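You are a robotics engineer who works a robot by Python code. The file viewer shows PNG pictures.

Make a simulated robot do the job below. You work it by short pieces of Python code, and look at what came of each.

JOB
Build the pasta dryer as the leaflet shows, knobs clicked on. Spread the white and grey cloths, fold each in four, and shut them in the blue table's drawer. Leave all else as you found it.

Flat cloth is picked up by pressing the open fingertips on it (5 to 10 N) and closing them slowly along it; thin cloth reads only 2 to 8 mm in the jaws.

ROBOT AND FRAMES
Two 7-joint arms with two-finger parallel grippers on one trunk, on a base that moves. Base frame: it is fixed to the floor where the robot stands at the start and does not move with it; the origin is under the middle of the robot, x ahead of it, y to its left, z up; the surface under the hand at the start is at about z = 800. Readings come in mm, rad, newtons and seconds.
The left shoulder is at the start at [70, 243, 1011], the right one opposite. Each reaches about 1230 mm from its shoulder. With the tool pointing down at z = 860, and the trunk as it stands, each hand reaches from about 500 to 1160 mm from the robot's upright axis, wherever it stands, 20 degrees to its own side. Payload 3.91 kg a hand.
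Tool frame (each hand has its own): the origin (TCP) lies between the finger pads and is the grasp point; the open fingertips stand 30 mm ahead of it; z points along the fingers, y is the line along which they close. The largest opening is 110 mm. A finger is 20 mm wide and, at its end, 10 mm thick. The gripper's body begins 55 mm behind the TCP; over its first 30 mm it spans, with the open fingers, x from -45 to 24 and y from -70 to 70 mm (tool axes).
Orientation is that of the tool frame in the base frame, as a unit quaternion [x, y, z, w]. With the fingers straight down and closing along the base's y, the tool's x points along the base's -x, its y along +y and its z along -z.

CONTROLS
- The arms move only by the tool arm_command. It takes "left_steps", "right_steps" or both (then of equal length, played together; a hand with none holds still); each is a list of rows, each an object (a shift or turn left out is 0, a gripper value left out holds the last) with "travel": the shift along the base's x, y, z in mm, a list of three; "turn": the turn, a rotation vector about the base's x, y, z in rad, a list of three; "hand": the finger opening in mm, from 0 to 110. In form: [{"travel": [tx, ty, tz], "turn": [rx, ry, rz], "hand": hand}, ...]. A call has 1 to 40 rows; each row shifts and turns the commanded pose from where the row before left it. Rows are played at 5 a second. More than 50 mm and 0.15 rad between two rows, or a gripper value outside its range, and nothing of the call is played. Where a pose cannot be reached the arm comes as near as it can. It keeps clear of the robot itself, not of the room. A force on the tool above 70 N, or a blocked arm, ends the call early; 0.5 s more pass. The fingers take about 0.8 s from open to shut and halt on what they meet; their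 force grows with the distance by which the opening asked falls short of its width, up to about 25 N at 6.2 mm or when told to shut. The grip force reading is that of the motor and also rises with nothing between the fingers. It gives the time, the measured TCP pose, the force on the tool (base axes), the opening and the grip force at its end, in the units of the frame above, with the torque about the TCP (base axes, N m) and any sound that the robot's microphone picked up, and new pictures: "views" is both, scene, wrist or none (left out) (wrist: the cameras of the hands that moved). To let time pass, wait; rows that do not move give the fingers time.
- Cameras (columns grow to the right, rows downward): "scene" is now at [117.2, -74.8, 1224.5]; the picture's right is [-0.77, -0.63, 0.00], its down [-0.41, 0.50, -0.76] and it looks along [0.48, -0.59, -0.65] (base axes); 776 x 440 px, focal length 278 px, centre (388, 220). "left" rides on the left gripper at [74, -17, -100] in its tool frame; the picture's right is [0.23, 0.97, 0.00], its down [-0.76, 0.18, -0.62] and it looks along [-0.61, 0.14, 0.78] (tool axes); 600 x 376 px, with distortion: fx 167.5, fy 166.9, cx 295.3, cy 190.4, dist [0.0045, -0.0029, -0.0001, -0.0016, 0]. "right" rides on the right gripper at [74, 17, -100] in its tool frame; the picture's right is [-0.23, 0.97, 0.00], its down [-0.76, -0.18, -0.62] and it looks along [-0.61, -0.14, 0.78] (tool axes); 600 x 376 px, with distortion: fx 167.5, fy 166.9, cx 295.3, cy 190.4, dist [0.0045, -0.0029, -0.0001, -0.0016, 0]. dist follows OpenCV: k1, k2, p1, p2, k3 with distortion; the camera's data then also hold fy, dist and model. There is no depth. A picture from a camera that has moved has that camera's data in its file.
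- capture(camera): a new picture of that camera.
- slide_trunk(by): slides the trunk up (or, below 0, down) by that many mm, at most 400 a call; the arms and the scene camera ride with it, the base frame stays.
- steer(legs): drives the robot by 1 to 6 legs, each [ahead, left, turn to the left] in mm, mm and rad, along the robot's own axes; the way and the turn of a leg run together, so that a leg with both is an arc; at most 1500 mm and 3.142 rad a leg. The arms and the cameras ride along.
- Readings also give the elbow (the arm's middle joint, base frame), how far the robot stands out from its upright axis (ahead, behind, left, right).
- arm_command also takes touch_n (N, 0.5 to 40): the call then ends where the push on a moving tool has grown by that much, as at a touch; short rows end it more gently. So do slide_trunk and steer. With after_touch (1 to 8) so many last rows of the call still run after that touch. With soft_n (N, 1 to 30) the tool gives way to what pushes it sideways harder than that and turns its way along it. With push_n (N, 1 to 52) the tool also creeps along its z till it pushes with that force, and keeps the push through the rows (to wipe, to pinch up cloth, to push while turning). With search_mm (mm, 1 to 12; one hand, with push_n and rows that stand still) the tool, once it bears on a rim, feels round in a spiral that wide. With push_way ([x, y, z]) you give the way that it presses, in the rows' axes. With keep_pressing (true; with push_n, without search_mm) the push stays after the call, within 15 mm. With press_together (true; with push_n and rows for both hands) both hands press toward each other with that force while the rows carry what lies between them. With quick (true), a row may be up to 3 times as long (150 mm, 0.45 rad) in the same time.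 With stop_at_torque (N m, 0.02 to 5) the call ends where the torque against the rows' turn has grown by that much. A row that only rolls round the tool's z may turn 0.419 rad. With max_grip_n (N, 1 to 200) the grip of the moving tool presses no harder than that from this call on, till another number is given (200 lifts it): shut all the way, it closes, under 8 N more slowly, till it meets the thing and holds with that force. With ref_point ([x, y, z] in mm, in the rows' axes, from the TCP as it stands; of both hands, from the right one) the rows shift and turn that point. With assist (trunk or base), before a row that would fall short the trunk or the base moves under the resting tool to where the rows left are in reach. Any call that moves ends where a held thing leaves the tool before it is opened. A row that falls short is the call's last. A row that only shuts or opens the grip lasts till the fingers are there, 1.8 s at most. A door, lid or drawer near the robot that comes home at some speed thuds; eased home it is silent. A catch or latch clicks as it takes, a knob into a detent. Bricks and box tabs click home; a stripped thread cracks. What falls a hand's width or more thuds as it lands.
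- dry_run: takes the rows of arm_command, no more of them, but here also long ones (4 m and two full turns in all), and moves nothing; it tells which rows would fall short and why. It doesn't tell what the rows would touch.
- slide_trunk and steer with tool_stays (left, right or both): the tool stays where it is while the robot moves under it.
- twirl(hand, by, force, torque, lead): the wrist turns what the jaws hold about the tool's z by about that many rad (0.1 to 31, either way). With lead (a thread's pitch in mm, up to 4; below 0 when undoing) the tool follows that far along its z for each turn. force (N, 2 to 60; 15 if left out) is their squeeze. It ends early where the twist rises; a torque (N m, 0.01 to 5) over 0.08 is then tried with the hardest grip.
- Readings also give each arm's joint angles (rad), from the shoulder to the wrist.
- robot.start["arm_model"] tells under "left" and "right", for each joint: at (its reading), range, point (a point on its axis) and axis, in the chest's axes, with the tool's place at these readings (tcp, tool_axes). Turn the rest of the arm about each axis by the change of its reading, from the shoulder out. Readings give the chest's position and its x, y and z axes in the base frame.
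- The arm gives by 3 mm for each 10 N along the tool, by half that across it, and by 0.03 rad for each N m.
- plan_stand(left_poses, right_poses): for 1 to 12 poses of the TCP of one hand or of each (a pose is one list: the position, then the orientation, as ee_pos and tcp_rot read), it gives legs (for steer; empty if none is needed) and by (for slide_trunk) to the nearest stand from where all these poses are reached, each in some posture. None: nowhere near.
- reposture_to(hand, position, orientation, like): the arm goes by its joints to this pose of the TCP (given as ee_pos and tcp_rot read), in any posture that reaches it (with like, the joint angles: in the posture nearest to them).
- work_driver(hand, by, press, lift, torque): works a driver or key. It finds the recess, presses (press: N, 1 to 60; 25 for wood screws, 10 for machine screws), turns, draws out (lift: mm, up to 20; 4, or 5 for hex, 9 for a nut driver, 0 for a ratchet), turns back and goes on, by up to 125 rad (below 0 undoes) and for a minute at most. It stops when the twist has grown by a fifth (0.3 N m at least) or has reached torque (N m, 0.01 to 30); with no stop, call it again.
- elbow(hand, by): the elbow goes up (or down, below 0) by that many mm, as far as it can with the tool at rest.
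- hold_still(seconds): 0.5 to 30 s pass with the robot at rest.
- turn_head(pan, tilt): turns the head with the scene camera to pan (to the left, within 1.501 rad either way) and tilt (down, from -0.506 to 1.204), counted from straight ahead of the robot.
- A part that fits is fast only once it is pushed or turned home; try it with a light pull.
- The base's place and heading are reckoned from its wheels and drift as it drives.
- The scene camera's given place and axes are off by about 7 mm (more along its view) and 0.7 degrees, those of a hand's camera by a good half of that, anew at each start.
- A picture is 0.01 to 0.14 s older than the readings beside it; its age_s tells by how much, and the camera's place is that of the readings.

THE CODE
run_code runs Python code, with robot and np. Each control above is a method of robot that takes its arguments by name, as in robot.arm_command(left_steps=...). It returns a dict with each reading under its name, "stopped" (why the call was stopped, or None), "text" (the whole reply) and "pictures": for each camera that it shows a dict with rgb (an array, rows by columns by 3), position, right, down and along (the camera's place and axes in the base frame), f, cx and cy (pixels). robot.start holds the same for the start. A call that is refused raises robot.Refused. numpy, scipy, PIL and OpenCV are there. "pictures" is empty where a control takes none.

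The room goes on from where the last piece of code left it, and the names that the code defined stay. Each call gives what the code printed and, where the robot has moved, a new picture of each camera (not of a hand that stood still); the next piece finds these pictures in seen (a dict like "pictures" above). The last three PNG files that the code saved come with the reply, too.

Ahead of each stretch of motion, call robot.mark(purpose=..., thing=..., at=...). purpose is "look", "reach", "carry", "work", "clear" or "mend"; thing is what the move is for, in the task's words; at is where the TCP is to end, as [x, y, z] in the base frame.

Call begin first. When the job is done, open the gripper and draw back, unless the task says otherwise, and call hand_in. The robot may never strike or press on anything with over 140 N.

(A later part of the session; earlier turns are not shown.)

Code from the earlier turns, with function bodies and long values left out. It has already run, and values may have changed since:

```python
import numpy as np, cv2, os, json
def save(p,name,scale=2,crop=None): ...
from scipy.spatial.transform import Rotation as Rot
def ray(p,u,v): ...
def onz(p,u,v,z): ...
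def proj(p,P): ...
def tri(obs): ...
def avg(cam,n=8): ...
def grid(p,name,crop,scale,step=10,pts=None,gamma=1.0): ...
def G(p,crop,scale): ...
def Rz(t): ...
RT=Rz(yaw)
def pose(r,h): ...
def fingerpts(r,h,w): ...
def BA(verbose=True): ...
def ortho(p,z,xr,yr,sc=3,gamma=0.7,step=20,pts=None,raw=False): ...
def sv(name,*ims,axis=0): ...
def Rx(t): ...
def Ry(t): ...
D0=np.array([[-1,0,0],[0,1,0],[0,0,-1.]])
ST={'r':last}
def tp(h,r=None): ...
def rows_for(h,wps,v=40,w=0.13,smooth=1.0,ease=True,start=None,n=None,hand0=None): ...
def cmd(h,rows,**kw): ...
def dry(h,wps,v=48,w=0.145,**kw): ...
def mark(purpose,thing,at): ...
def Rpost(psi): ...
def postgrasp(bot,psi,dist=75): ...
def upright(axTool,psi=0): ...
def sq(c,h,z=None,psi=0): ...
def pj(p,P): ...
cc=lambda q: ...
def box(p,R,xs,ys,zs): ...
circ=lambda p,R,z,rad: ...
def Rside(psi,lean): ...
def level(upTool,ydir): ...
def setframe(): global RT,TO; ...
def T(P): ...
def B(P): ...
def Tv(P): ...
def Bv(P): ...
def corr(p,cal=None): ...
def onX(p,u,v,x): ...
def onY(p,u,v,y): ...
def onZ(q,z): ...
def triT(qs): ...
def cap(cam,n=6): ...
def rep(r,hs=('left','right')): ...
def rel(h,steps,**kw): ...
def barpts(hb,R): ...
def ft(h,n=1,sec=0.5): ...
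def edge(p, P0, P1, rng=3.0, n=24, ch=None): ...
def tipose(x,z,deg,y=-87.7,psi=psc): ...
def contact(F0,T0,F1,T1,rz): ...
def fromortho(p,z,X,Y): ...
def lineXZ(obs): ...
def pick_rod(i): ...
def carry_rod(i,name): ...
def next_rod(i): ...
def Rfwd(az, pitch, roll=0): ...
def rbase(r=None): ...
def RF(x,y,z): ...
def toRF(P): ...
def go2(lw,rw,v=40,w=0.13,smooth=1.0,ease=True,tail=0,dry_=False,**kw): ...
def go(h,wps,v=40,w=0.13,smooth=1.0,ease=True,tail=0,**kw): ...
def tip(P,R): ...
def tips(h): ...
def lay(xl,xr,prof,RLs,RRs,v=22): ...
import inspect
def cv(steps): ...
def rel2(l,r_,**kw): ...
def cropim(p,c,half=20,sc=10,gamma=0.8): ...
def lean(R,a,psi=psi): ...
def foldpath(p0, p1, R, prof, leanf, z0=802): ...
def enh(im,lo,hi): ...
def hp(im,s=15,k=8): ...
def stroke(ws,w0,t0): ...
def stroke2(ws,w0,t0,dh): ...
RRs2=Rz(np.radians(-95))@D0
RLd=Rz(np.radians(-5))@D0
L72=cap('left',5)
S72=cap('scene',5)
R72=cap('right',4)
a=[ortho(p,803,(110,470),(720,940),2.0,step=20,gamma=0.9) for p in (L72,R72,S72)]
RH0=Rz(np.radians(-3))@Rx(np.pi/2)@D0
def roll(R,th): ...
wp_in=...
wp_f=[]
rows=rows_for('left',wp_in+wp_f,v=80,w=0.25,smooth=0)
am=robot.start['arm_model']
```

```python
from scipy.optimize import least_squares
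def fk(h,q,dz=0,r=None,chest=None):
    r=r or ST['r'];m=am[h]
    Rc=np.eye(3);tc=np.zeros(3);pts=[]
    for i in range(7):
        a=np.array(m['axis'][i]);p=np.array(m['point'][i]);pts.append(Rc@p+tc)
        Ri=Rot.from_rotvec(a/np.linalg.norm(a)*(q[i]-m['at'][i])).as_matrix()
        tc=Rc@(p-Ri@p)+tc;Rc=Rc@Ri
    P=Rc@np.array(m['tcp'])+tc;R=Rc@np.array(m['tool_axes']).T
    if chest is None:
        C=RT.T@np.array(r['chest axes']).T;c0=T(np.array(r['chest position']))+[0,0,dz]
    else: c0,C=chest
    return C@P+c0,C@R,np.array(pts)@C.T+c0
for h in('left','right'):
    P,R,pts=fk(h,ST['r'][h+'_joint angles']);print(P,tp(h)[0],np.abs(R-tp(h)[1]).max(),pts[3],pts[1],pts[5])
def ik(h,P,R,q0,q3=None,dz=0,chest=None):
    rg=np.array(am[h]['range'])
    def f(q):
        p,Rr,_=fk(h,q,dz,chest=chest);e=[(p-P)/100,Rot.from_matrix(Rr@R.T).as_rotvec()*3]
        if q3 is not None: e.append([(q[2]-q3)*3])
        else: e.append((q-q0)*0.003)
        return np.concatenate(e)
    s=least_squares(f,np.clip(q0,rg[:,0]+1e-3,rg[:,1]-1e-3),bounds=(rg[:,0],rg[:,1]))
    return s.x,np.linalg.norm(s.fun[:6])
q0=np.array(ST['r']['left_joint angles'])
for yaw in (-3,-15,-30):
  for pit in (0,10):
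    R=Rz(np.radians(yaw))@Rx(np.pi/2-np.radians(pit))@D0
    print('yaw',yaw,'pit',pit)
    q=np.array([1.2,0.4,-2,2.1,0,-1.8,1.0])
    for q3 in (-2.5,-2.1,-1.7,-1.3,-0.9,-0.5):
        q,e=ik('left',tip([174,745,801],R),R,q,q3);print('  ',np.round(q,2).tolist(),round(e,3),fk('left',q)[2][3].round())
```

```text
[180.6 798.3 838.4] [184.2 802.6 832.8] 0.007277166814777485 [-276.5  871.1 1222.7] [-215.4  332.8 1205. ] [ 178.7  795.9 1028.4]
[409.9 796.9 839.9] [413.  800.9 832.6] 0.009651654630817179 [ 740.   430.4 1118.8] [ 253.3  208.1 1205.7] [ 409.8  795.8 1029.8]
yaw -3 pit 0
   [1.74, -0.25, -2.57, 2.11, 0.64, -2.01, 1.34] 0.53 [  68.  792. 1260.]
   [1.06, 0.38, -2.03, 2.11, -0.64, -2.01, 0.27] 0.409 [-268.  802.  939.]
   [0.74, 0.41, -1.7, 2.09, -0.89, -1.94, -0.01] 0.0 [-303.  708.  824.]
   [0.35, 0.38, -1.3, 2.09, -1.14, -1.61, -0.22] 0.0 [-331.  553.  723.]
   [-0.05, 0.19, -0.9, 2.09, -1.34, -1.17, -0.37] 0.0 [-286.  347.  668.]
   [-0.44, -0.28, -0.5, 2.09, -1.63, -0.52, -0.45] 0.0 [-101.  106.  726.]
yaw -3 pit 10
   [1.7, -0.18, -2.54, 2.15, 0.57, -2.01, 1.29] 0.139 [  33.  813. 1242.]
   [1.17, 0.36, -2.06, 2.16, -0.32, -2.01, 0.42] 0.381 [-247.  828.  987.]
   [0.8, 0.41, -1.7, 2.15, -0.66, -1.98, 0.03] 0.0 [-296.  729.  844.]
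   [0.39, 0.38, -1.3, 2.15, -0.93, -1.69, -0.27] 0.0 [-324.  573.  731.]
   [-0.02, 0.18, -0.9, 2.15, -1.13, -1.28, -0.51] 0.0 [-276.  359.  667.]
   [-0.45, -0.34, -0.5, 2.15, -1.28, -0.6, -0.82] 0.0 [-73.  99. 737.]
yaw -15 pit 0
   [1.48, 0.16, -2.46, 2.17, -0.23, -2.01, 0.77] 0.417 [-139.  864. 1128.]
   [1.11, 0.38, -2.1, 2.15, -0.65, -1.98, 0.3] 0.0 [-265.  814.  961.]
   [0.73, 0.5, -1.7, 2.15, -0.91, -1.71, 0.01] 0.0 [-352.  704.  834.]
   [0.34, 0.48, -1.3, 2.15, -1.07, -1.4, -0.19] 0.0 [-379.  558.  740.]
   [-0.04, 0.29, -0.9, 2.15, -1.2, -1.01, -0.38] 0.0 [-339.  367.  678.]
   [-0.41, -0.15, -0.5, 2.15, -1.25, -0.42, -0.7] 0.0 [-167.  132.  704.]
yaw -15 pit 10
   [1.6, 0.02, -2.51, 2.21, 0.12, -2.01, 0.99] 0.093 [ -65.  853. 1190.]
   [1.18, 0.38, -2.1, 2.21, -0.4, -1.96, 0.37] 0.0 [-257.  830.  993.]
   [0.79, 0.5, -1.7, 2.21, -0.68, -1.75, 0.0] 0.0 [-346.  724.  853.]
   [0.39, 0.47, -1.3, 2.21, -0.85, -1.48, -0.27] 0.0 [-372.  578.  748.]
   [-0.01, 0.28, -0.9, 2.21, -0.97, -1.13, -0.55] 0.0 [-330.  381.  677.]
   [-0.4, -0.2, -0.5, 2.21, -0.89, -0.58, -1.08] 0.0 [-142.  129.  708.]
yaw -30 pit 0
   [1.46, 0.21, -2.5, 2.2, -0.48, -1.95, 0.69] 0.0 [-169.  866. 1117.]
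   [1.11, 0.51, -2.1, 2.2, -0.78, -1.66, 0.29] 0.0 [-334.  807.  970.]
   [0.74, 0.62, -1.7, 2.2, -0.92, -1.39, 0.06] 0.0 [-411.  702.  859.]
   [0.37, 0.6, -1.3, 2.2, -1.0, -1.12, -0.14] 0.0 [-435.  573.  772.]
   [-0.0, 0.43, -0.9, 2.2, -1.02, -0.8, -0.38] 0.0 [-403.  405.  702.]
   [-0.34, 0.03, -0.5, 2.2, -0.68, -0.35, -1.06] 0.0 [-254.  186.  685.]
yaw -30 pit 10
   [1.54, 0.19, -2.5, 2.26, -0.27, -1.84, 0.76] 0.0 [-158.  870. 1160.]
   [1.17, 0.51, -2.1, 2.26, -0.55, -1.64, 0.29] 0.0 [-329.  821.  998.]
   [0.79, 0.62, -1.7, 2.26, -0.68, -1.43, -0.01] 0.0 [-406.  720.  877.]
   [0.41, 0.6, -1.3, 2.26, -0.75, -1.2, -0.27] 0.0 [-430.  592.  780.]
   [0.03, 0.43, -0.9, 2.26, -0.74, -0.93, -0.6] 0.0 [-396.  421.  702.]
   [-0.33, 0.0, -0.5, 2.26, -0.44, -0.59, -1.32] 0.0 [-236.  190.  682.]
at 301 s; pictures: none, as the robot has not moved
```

```python
def scan(h,P,R,q,q3s,**kw):
    out=[]
    for q3 in q3s:
        qq,e=ik(h,P,R,q,q3,**kw)
        if e<0.02: q=qq
        out.append((np.round(qq,2).tolist(),round(e,2),fk(h,qq,**kw)[2][3].round().tolist()))
    return out
C=RT.T@np.array(ST['r']['chest axes']).T;c0=T(np.array(ST['r']['chest position']))
for off,pit in (((0,0,0),20),((0,0,0),28),((0,-150,-120),0),((0,-150,-120),10),((0,0,-100),10)):
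    print('off',off,'pit',pit)
    for x,th,z in ((175,0,801),(289,np.pi/2,900),(403,np.pi,817)):
        R=roll(Rz(np.radians(-5))@Rx(np.pi/2-np.radians(pit))@D0,th)
        for o in scan('left',tip([x,770,z],R),R,np.array([1.2,0.4,-2,2.1,0,-1.8,0.5-th]),(-2.2,-1.8),chest=(c0+off,C)): print('  ',x,o)
```

```text
off (0, 0, 0) pit 20
   175 ([1.42, 0.24, -2.2, 2.18, 0.13, -2.0, 0.71], np.float64(0.0), [-176.0, 863.0, 1100.0])
   175 ([1.01, 0.42, -1.8, 2.18, -0.28, -1.97, 0.21], np.float64(0.0), [-287.0, 791.0, 924.0])
   289 ([1.75, -0.05, -2.2, 2.09, 0.58, -1.89, -0.67], np.float64(0.0), [-23.0, 834.0, 1277.0])
   289 ([1.27, 0.2, -1.8, 2.1, 0.04, -2.01, -1.27], np.float64(0.16), [-153.0, 843.0, 1034.0])
   403 ([1.57, -0.21, -2.2, 1.77, 0.52, -1.83, -2.32], np.float64(0.0), [55.0, 802.0, 1184.0])
   403 ([1.13, -0.0, -1.8, 1.77, -0.05, -1.95, -2.86], np.float64(0.0), [-55.0, 792.0, 966.0])
off (0, 0, 0) pit 28
   175 ([1.49, 0.24, -2.2, 2.2, 0.3, -1.89, 0.77], np.float64(0.0), [-174.0, 869.0, 1138.0])
   175 ([1.07, 0.42, -1.8, 2.2, -0.07, -1.94, 0.28], np.float64(0.0), [-283.0, 808.0, 953.0])
   289 ([1.82, -0.05, -2.2, 2.1, 0.72, -1.73, -0.64], np.float64(0.0), [-25.0, 828.0, 1318.0])
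   289 ([1.33, 0.18, -1.8, 2.1, 0.27, -2.01, -1.18], np.float64(0.01), [-141.0, 852.0, 1069.0])
   403 ([1.65, -0.21, -2.2, 1.79, 0.67, -1.69, -2.3], np.float64(0.0), [56.0, 802.0, 1222.0])
   403 ([1.19, 0.0, -1.8, 1.79, 0.16, -1.91, -2.8], np.float64(0.0), [-52.0, 806.0, 997.0])
off (0, -150, -120) pit 0
   175 ([1.59, 0.34, -2.2, 2.07, -0.09, -1.93, 0.59], np.float64(0.0), [-229.0, 724.0, 1069.0])
   175 ([1.22, 0.5, -1.8, 2.07, -0.42, -1.83, 0.19], np.float64(0.0), [-315.0, 685.0, 907.0])
   289 ([1.83, 0.1, -2.2, 1.97, 0.26, -1.88, -0.89], np.float64(0.0), [-102.0, 700.0, 1200.0])
   289 ([1.43, 0.28, -1.8, 1.97, -0.17, -1.9, -1.37], np.float64(0.0), [-191.0, 718.0, 1002.0])
   403 ([1.67, -0.1, -2.2, 1.67, 0.24, -1.83, -2.47], np.float64(0.0), [2.0, 678.0, 1115.0])
   403 ([1.3, 0.07, -1.8, 1.67, -0.24, -1.83, -2.92], np.float64(0.0), [-84.0, 686.0, 932.0])
off (0, -150, -120) pit 10
   175 ([1.66, 0.34, -2.2, 2.11, 0.12, -1.82, 0.64], np.float64(0.0), [-230.0, 724.0, 1109.0])
   175 ([1.29, 0.5, -1.8, 2.11, -0.18, -1.81, 0.22], np.float64(0.0), [-313.0, 696.0, 940.0])
   289 ([1.91, 0.1, -2.2, 1.99, 0.47, -1.73, -0.85], np.float64(0.0), [-103.0, 689.0, 1243.0])
   289 ([1.51, 0.28, -1.8, 1.99, 0.09, -1.86, -1.31], np.float64(0.0), [-190.0, 722.0, 1042.0])
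   403 ([1.75, -0.1, -2.2, 1.7, 0.45, -1.7, -2.44], np.float64(0.0), [3.0, 674.0, 1156.0])
   403 ([1.37, 0.07, -1.8, 1.7, -0.0, -1.8, -2.88], np.float64(0.0), [-83.0, 695.0, 967.0])
off (0, 0, -100) pit 10
   175 ([1.62, 0.22, -2.22, 2.28, 0.19, -2.01, 0.74], np.float64(0.33), [-164.0, 872.0, 1109.0])
   175 ([1.09, 0.43, -1.78, 2.27, -0.41, -2.01, 0.1], np.float64(0.17), [-288.0, 811.0, 861.0])
   289 ([1.94, -0.1, -2.2, 2.15, 0.66, -1.95, -0.62], np.float64(0.0), [-2.0, 800.0, 1279.0])
   289 ([1.42, 0.21, -1.8, 2.17, 0.02, -2.01, -1.31], np.float64(0.41), [-154.0, 864.0, 1014.0])
   403 ([1.75, -0.25, -2.2, 1.85, 0.57, -1.93, -2.29], np.float64(0.0), [74.0, 786.0, 1173.0])
   403 ([1.24, -0.0, -1.79, 1.85, -0.13, -2.01, -2.93], np.float64(0.16), [-49.0, 814.0, 920.0])
at 301 s; pictures: none, as the robot has not moved
```

```python
PIT=np.radians(25)
RH0=Rz(np.radians(-5))@Rx(np.pi/2-PIT)@D0
mark('reach','white cloth left corners',tip([176,779,804],RH0))
wp_in=[(tip([184,801,822],RLd),Rx(0.05)@RLd,8),(tip([180,765,845],Rx(0.5)@RLd),Rx(0.5)@RLd,40),(tip([175,735,818],RH0),Rx(-0.12)@RH0,66),(tip([174,745,805],RH0),RH0,68),(tip([176,778,804],RH0),RH0,68)]
wp_f=[]
for th in np.linspace(0,np.pi,7)[1:]:
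    Rr=roll(RH0,th);wp_f.append((tip([289-114*np.cos(th),778,803+14*th/np.pi+92*np.sin(th)],Rr),Rr))
print(robot.dry_run(left_steps=rows_for('left',wp_in+wp_f,v=60,w=0.2,smooth=0))['text'])
go('left',wp_in,v=25,w=0.12,tail=1)
L73=cap('left',5);S73=cap('scene',5)
grid(L73,'a.png',(170,70,420,230),4,10,gamma=0.8)
sv('c.png',ortho(L73,802,(110,300),(720,920),3,step=20,gamma=0.9),ortho(S73,802,(110,300),(720,920),3,step=20,gamma=0.9),axis=1)
```

```text
every row is in reach
left T [172.9 750.2 815.6] z [0.077, 0.9, -0.43] y [0.041, 0.428, 0.903] F [0.3 0.6 0.2] Tq [-0.05, 0.02, 0.02] w 69.0 gf 0.1 elb [ -97.  857. 1228.] q [1.66, 0.09, -2.38, 2.21, 0.44, -1.84, 1.01]
t 304.7 stopped None []
at 305 s; pictures: scene, left, a.png, c.png
```

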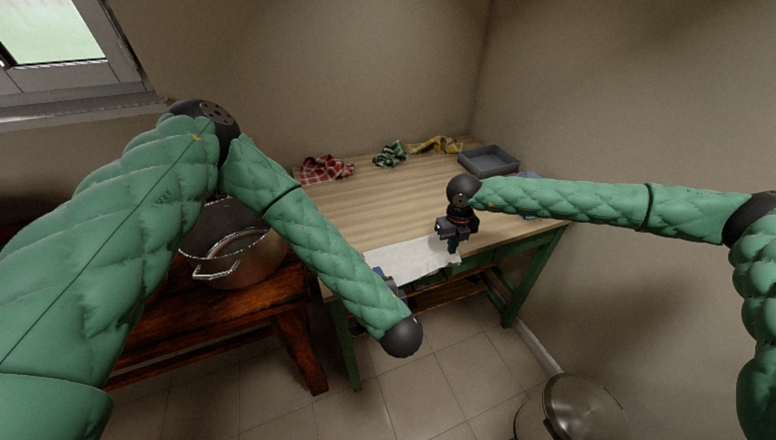

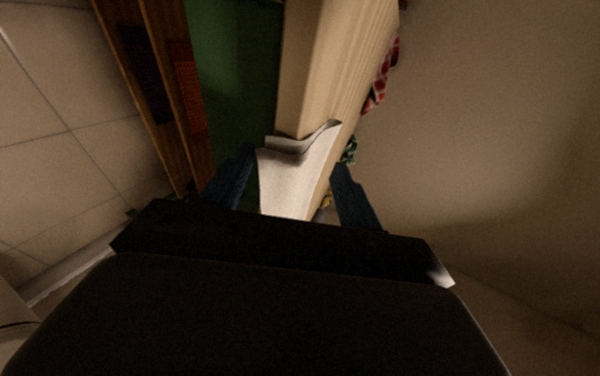

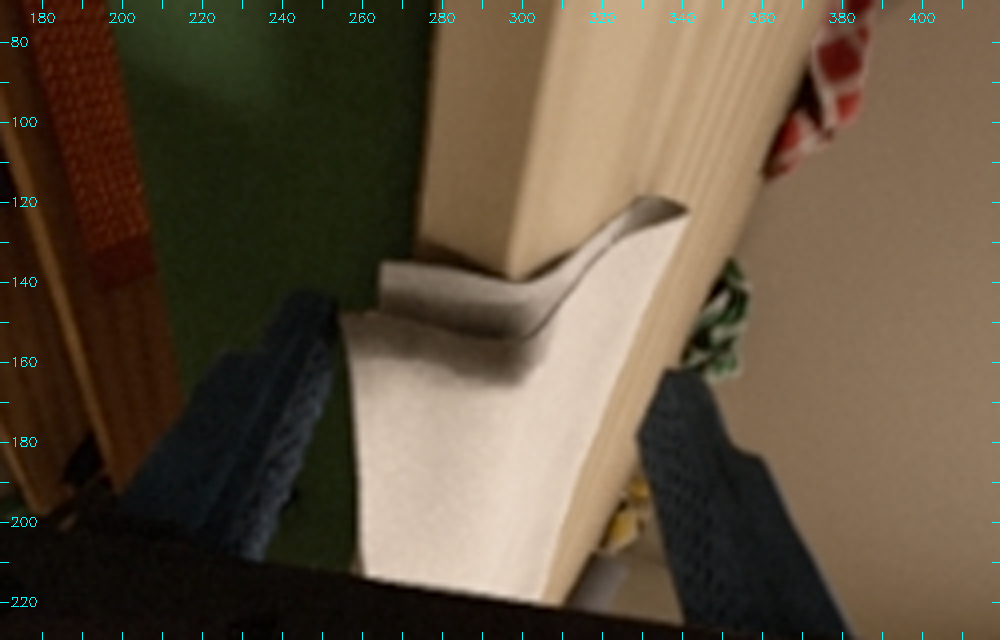

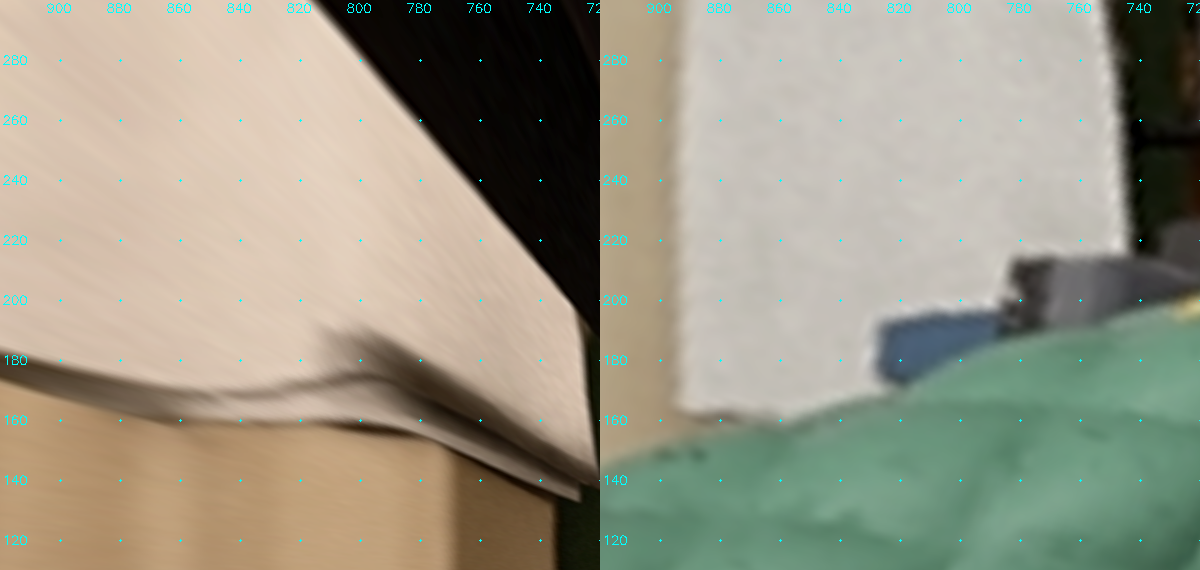

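```python
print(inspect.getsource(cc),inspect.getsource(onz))
def rayT(p,u,v):
    q=corr(p);o=T(q['position']);P=onZ((p,u,v),o[2]-100);d=P-o
    if Bv(d)@q['along']<0: d=-d
    return o,d/np.linalg.norm(d)
def onX(p,u,v,X):
    o,d=rayT(p,u,v);return o+d*(X-o[0])/d[0]
def onY(p,u,v,Y):
    o,d=rayT(p,u,v);return o+d*(Y-o[1])/d[1]
print('cam',rayT(L73,300,150)[0])
for nm,(u,v),X in (('top corner',(254.3,147.8),158),('low corner',(264.5,135),151),('edge/low',(297,138.5),155),('top bend',(298,154),164),('tab low',(274.3,131),155)):
    print(nm,[onX(L73,u,v,X+k).round(1).tolist() for k in(-4,0,4)])
for uv in ((306,72),(302,100),(298,130)): print('edge',onY(L73,*uv,782),onY(L73,*uv,785))
for uv in ((278,72),(276,100),(274.5,128)): print('edge low',onY(L73,*uv,782))
for uv in ((256,170),(258.5,190),(260,212)): print('hem',onY(L73,*uv,765))
p,R=tp('left');print(tips('left'),tips('left')-34.5*R[:,1])
print(onZ((L72,273,120),802),onZ((L72,274,75),802))
```

```text
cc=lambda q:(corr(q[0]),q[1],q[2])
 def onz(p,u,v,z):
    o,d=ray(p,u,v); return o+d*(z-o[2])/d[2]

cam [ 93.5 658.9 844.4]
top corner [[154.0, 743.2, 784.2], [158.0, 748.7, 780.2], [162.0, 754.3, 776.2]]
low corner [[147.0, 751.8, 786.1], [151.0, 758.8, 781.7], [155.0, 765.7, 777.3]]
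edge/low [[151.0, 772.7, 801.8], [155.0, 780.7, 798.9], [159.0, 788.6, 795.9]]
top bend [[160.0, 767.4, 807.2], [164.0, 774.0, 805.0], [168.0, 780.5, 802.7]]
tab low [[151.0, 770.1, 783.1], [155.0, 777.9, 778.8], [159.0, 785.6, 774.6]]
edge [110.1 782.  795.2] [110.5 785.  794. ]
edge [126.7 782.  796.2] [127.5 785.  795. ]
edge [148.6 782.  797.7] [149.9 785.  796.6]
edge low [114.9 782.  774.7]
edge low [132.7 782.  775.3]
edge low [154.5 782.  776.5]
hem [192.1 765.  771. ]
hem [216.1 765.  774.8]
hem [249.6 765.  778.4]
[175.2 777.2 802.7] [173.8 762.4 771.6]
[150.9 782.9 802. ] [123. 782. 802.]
at 305 s; pictures: none, as the robot has not moved
```

```python
st=[{'travel':[0.5,6,0]},{'travel':[0.5,6,0]}]+[{'hand':w,'travel':[0,-1.5,0.1]} for w in (61,53,45,37,29,21,13)]+[{'hand':0,'travel':[0,-1,0]},{},{}]
rel('left',st)
L74=cap('left',5)
grid(L74,'a.png',(220,90,380,220),6,10,gamma=0.7)
```

```text
left T [173.6 750.6 816.2] z [0.078, 0.902, -0.424] y [0.038, 0.422, 0.906] F [0.3 1.  0.3] Tq [-0.07, 0.02, 0.0] w 3.5 gf 8.3 elb [ -98.  858. 1226.] q [1.66, 0.09, -2.37, 2.21, 0.43, -1.85, 1.01]
t 307.3 stopped None []
at 307 s; pictures: scene, left, a.png
```

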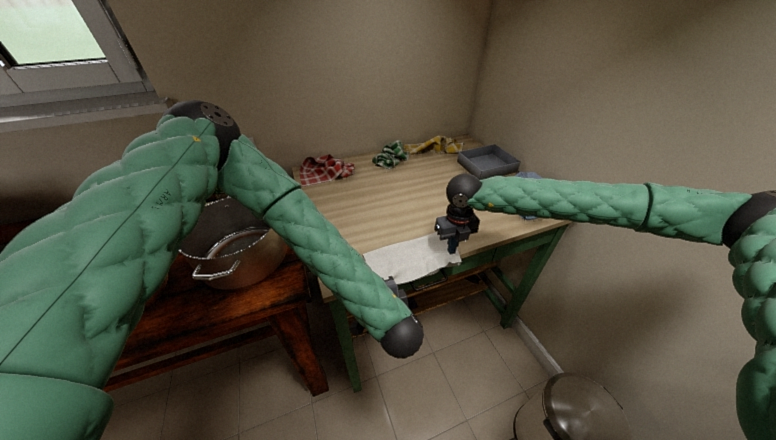

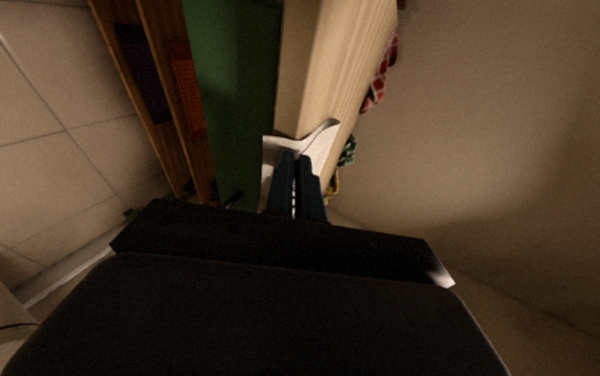

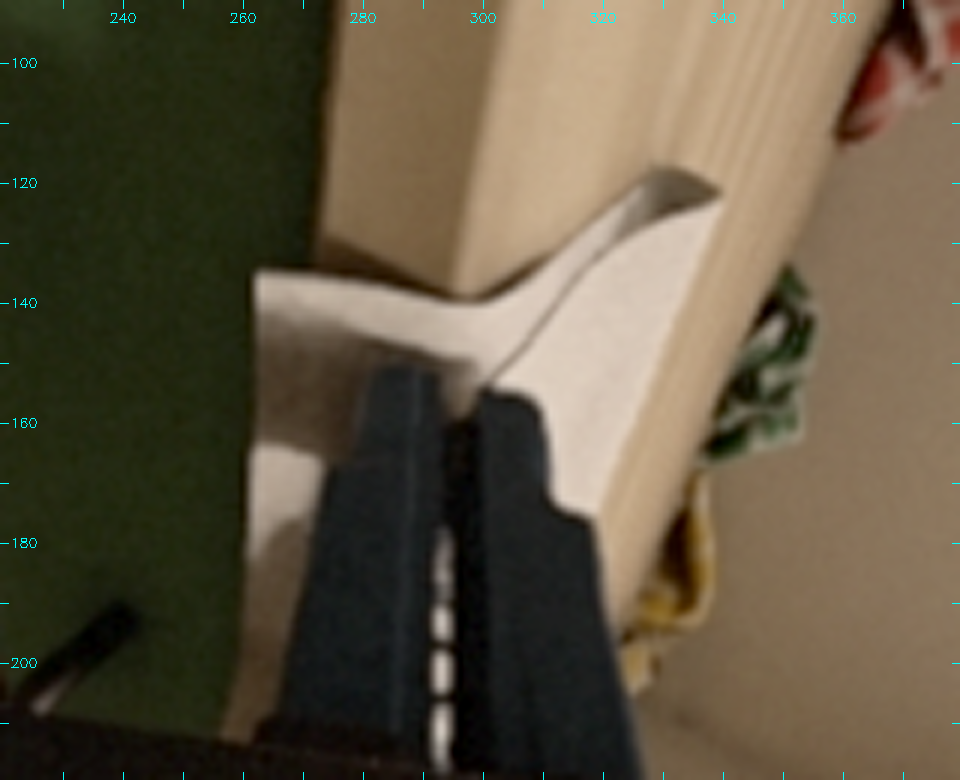

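```python
mark('mend','white cloth left corners',tip([165,788,797],RH0))
rel('left',[{'hand':25,'travel':[0,-1,0]},{'hand':48,'travel':[-2,0,-2]},{'hand':68,'travel':[-5,3,-3]},{'travel':[-5,6,-2]},{},{}])
L75=cap('left',6)
grid(L75,'a.png',(220,90,380,220),6,10,gamma=0.7)
print(tips('left'),tips('left')-34.5*tp('left')[1][:,1])
```

```text
left T [161.6 759.1 809.3] z [0.076, 0.902, -0.426] y [0.042, 0.424, 0.905] F [0.3 0.6 0. ] Tq [-0.0, 0.02, 0.03] w 67.8 gf 0.0 elb [-106.  859. 1228.] q [1.67, 0.1, -2.4, 2.21, 0.41, -1.83, 1.02]
t 308.7 stopped None []
[163.9 786.1 796.5] [162.4 771.5 765.3]
at 309 s; pictures: scene, left, a.png
```

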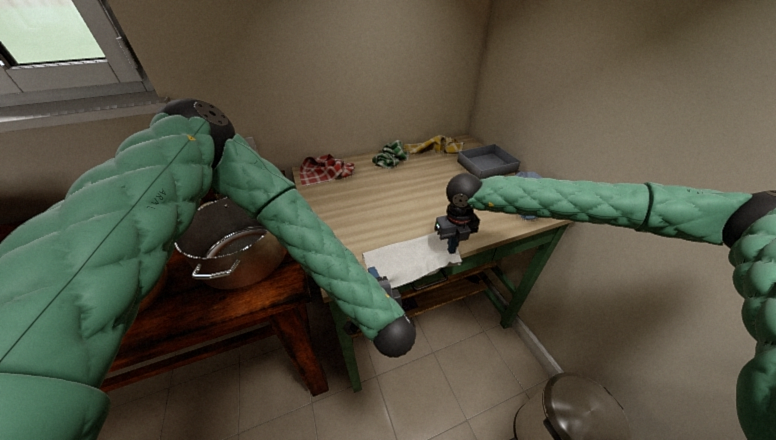

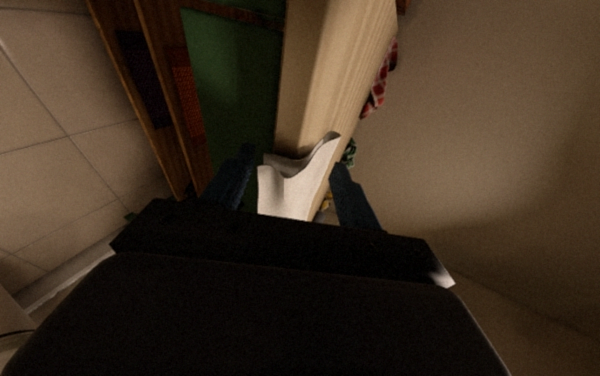

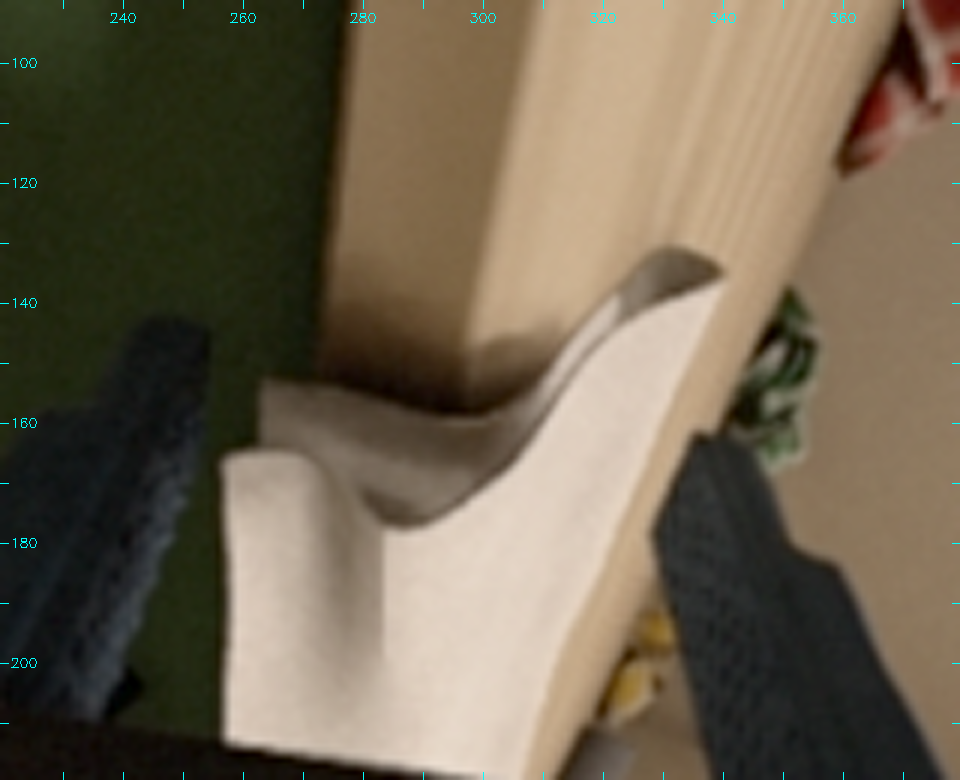

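```python
print('low corner',triT([(L74,262,134.7),(L75,262.6,152.7)]),triT([(L73,264.3,135),(L75,262.6,152.7)]))
print('bend',triT([(L74,297,139.6),(L75,297.5,158.5)]))
print('crease',triT([(L74,339.8,121.5),(L75,340,135.3)]))
for uv in ((305,95),(302,120),(298,145)): print('edge',onY(L75,*uv,782))
for uv in ((277,95),(275,120),(273,145)): print('edge low',onY(L75,*uv,782))
for X in (150,155,160,165): print(X,onX(L75,262.6,152.7,X),onX(L75,256.2,165.5,X+5))
P=tips('left')-34*tp('left')[1][:,1];R=tp('left')[1]
print(pj(L75,P+10*R[:,0]),pj(L75,P-10*R[:,0]))
```

```text
low corner (array([165.6, 782.1, 765.7]), [array([0.1, 0. ]), array([-0.1, -0. ])]) (array([162. , 777.6, 769.2]), [array([-0.5, -0.1]), array([0.5, 0. ])])
bend (array([159. , 785.8, 798.2]), [array([ 0.2, -0. ]), array([-0.2,  0. ])])
crease (array([158.8, 867.2, 816.4]), [array([ 0.1, -0. ]), array([-0.1,  0. ])])
edge [109.7 782.  795. ]
edge [125.5 782.  796.5]
edge [144.8 782.  797.6]
edge low [115.3 782.  774.7]
edge low [132.6 782.  775.1]
edge low [153.7 782.  775.6]
150 [150.  760.7 779.3] [155.  750.3 781.1]
155 [155.  767.6 774.9] [160.  756.1 777.2]
160 [160.  774.5 770.6] [165.  761.8 773.3]
165 [165.  781.4 766.3] [170.  767.5 769.4]
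[256.8 143.4] [254.9 164.3]
at 309 s; pictures: none, as the robot has not moved
```

```python
R=tp('left')[1];cur=tips('left')-33.9*R[:,1];print(cur)
path=[(167,773,758),(173,780,755),(175,787,754),(175,792,755),(175,792,762),(175,789,767),(175,784,770),(175,779,772),(175,774,775),(175,772,779)]
st=[];p=cur
for q in path:
    st.append({'travel':np.array(q,float)-p});p=np.array(q,float)
r=rel('left',st+[{}],touch_n=5)
L76=cap('left',6)
grid(L76,'a.png',(220,90,380,220),6,10,gamma=0.7)
print(tips('left'),tips('left')-34*tp('left')[1][:,1])
```

```text
[162.4 771.8 765.8]
left T [173.9 758.5 822.2] z [0.076, 0.902, -0.426] y [0.042, 0.424, 0.905] F [0.3 0.9 0.2] Tq [-0.06, 0.03, 0.02] w 67.8 gf 0.1 elb [-102.  858. 1235.] q [1.67, 0.1, -2.37, 2.2, 0.43, -1.83, 1.0]
t 312.0 stopped None []
[176.2 785.5 809.4] [174.7 771.1 778.7]
at 312 s; pictures: scene, left, a.png
```

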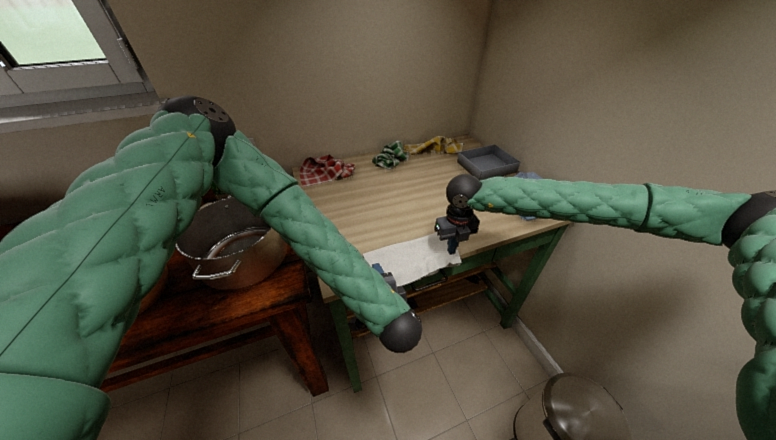

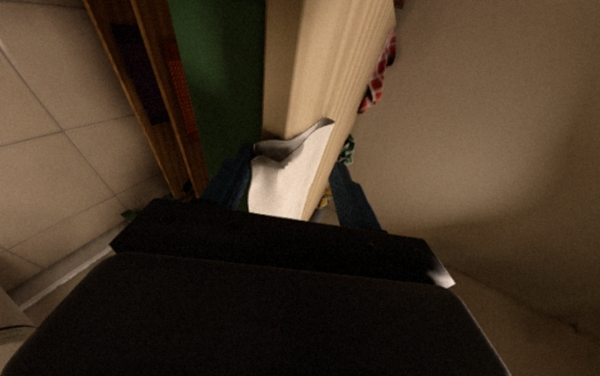

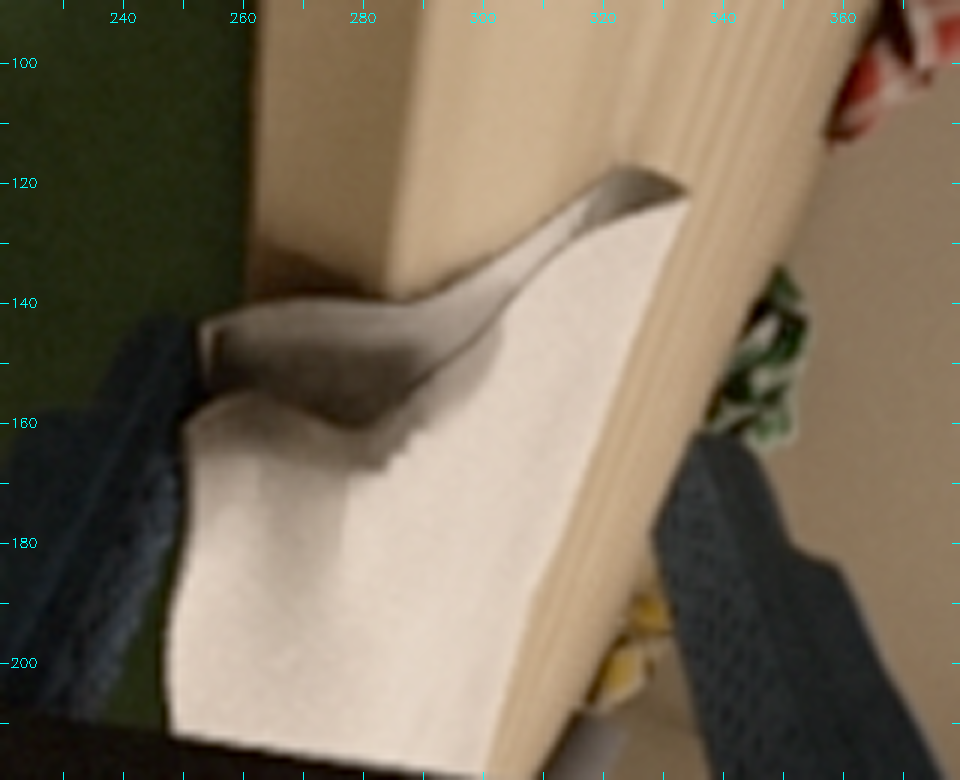

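```python
st=[{'hand':w,'travel':[0,-1.0,-0.8]} for w in (60,52,44,36,28,20,12)]+[{'hand':0,'travel':[0,-0.5,-0.5]},{},{},{}]
rel('left',st)
L77=cap('left',5)
grid(L77,'a.png',(220,90,380,220),6,10,gamma=0.6)
print(tips('left'))
```

```text
left T [174.3 750.9 815.8] z [0.079, 0.903, -0.423] y [0.04, 0.421, 0.906] F [0.5 0.9 1.4] Tq [-0.03, 0.0, 0.0] w 4.0 gf 25.2 elb [ -95.  857. 1228.] q [1.66, 0.08, -2.38, 2.2, 0.43, -1.84, 1.01]
t 315.0 stopped None []
[176.7 777.9 803.1]
at 315 s; pictures: scene, left, a.png
```

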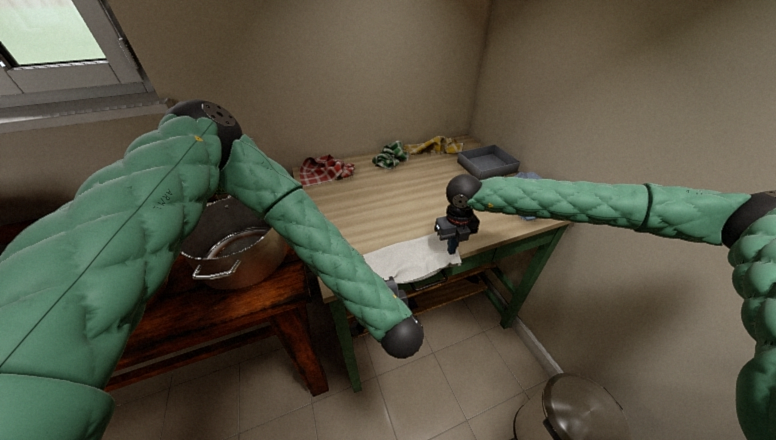

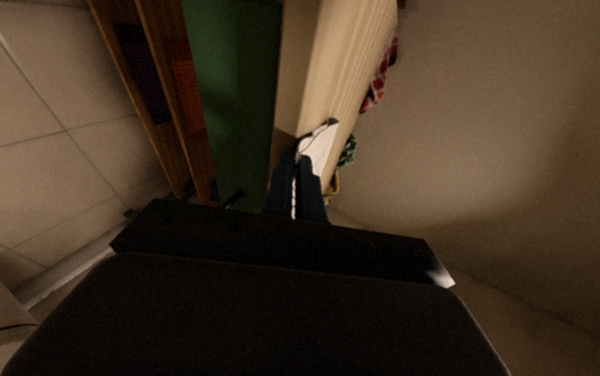

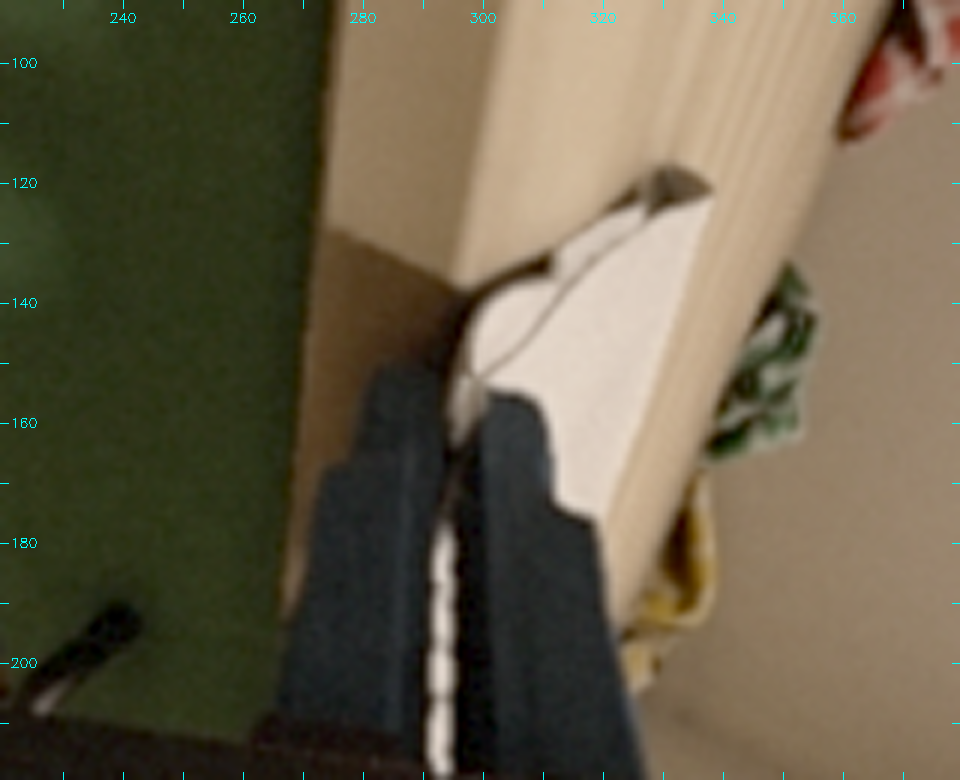

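```python
RRs3=Rz(np.radians(-92))@D0
mark('reach','white cloth crease corner',[194,880,833])
go('right',[(tip([410,805,825],RRs2),RRs2,5),(tip([330,850,860],RRs3),RRs3,30),(tip([215,878,845],RRs3),RRs3,32),(tip([196,879,822],RRs3),RRs3,32)],v=35,tail=1)
R78=cap('right',5);S78=cap('scene',5)
sv('c.png',ortho(R78,804,(130,270),(790,930),4,step=20,gamma=0.8))
sv('d.png',ortho(S78,803,(110,470),(720,940),2.0,step=20,gamma=0.9),ortho(R78,803,(110,470),(720,940),2.0,step=20,gamma=0.9),axis=1)
```

```text
right T [195.6 878.8 849.7] z [-0.004, -0.002, -1.0] y [0.999, -0.036, -0.004] F [-0.5 -0.2  0.3] Tq [0.02, -0.09, 0.01] w 30.0 gf 0.0 elb [ 610.  599. 1099.] q [1.35, 0.53, -1.6, 1.85, -1.8, 1.48, 1.1]
t 317.2 stopped None []
at 317 s; pictures: scene, right, c.png, d.png
```

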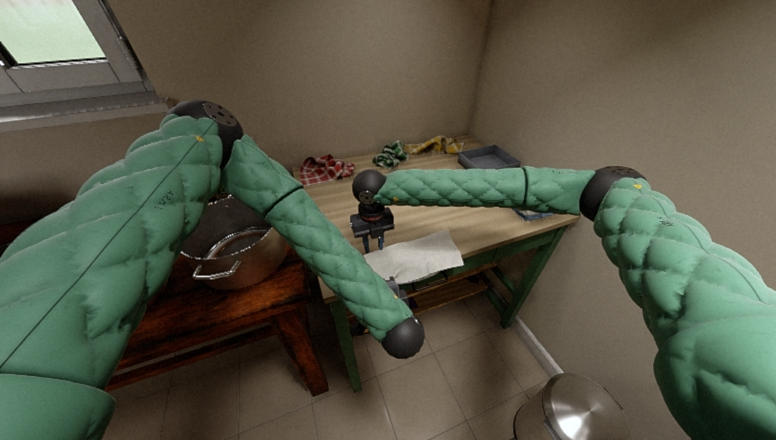

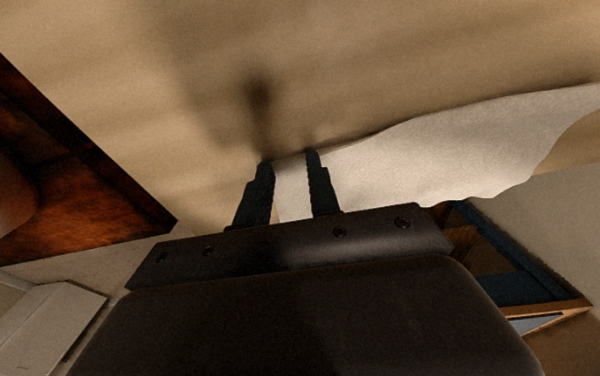

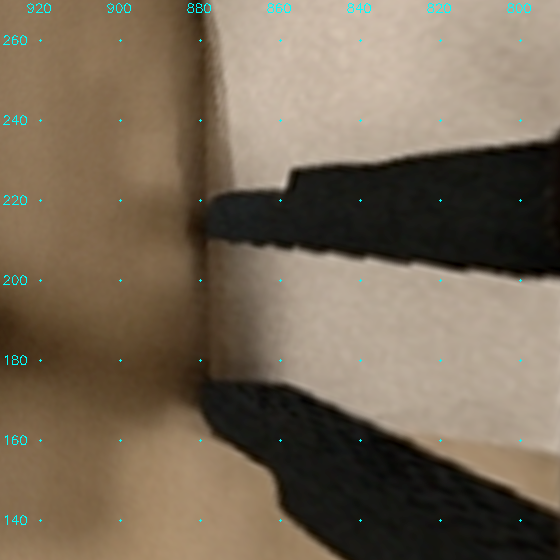

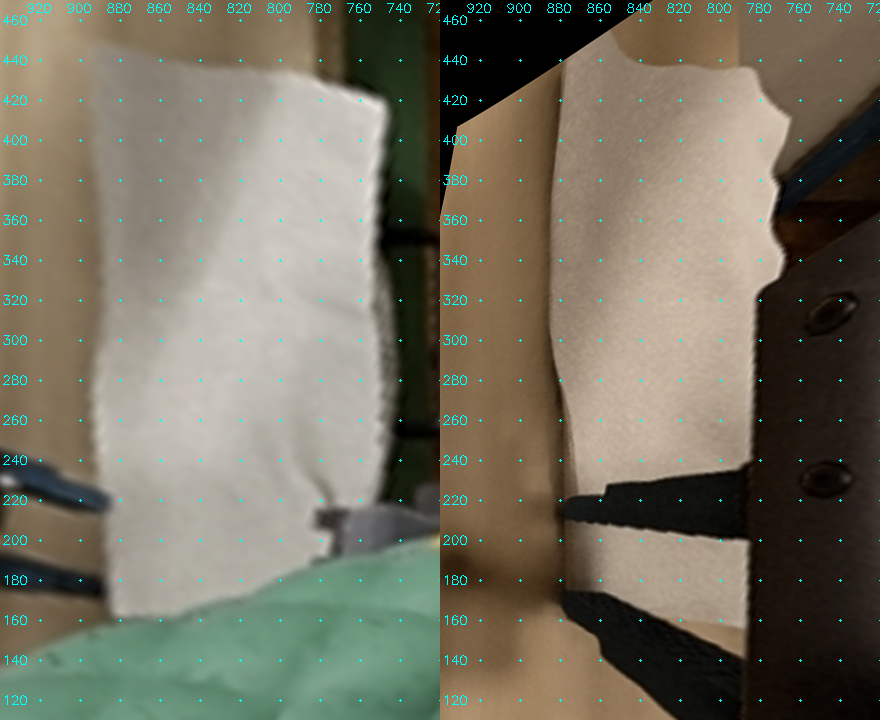

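```python
go('right',[(tip([191,872,809],RRs3),RRs3,32)],v=15)
rel('right',[{}]*5,push_n=7)
R79=cap('right',3)
d=np.array([2.3,0,0])
rel('right',[{'hand':w,'travel':d} for w in(27,22,17,12,7,0)]+[{},{},{}],push_n=7)
R80=cap('right',3);L80=cap('left',3)
sv('c.png',ortho(R79,803,(130,270),(790,930),4,step=20,gamma=0.7),ortho(R80,803,(130,270),(790,930),4,step=20,gamma=0.7),axis=1)
grid(L80,'a.png',(260,80,380,180),8,10,gamma=0.7)
```

```text
right T [190.9 871.8 839. ] z [0.005, 0.003, -1.0] y [0.999, -0.034, 0.005] F [-0.6 -0.4  0.2] Tq [0.03, -0.12, 0.0] w 30.0 gf 0.2 elb [ 608.  598. 1093.] q [1.34, 0.53, -1.61, 1.86, -1.82, 1.48, 1.12]
t 317.9 stopped None []
right T [191.1 872.1 832.5] z [-0.006, 0.002, -1.0] y [0.999, -0.034, -0.006] F [-0.7  1.3  7.8] Tq [0.07, 0.06, -0.02] w 29.5 gf 0.0 elb [ 608.  597. 1088.] q [1.33, 0.53, -1.61, 1.85, -1.83, 1.47, 1.11]
t 319.9 stopped None []
right T [203.9 871.6 832.6] z [-0.003, 0.005, -1.0] y [0.999, -0.034, -0.004] F [-1.9 -4.5  7.3] Tq [-0.11, -0.02, -0.01] w 2.0 gf 20.7 elb [ 616.  590. 1089.] q [1.33, 0.55, -1.61, 1.86, -1.83, 1.46, 1.1]
t 322.0 stopped None []
at 322 s; pictures: scene, right, c.png, a.png
```

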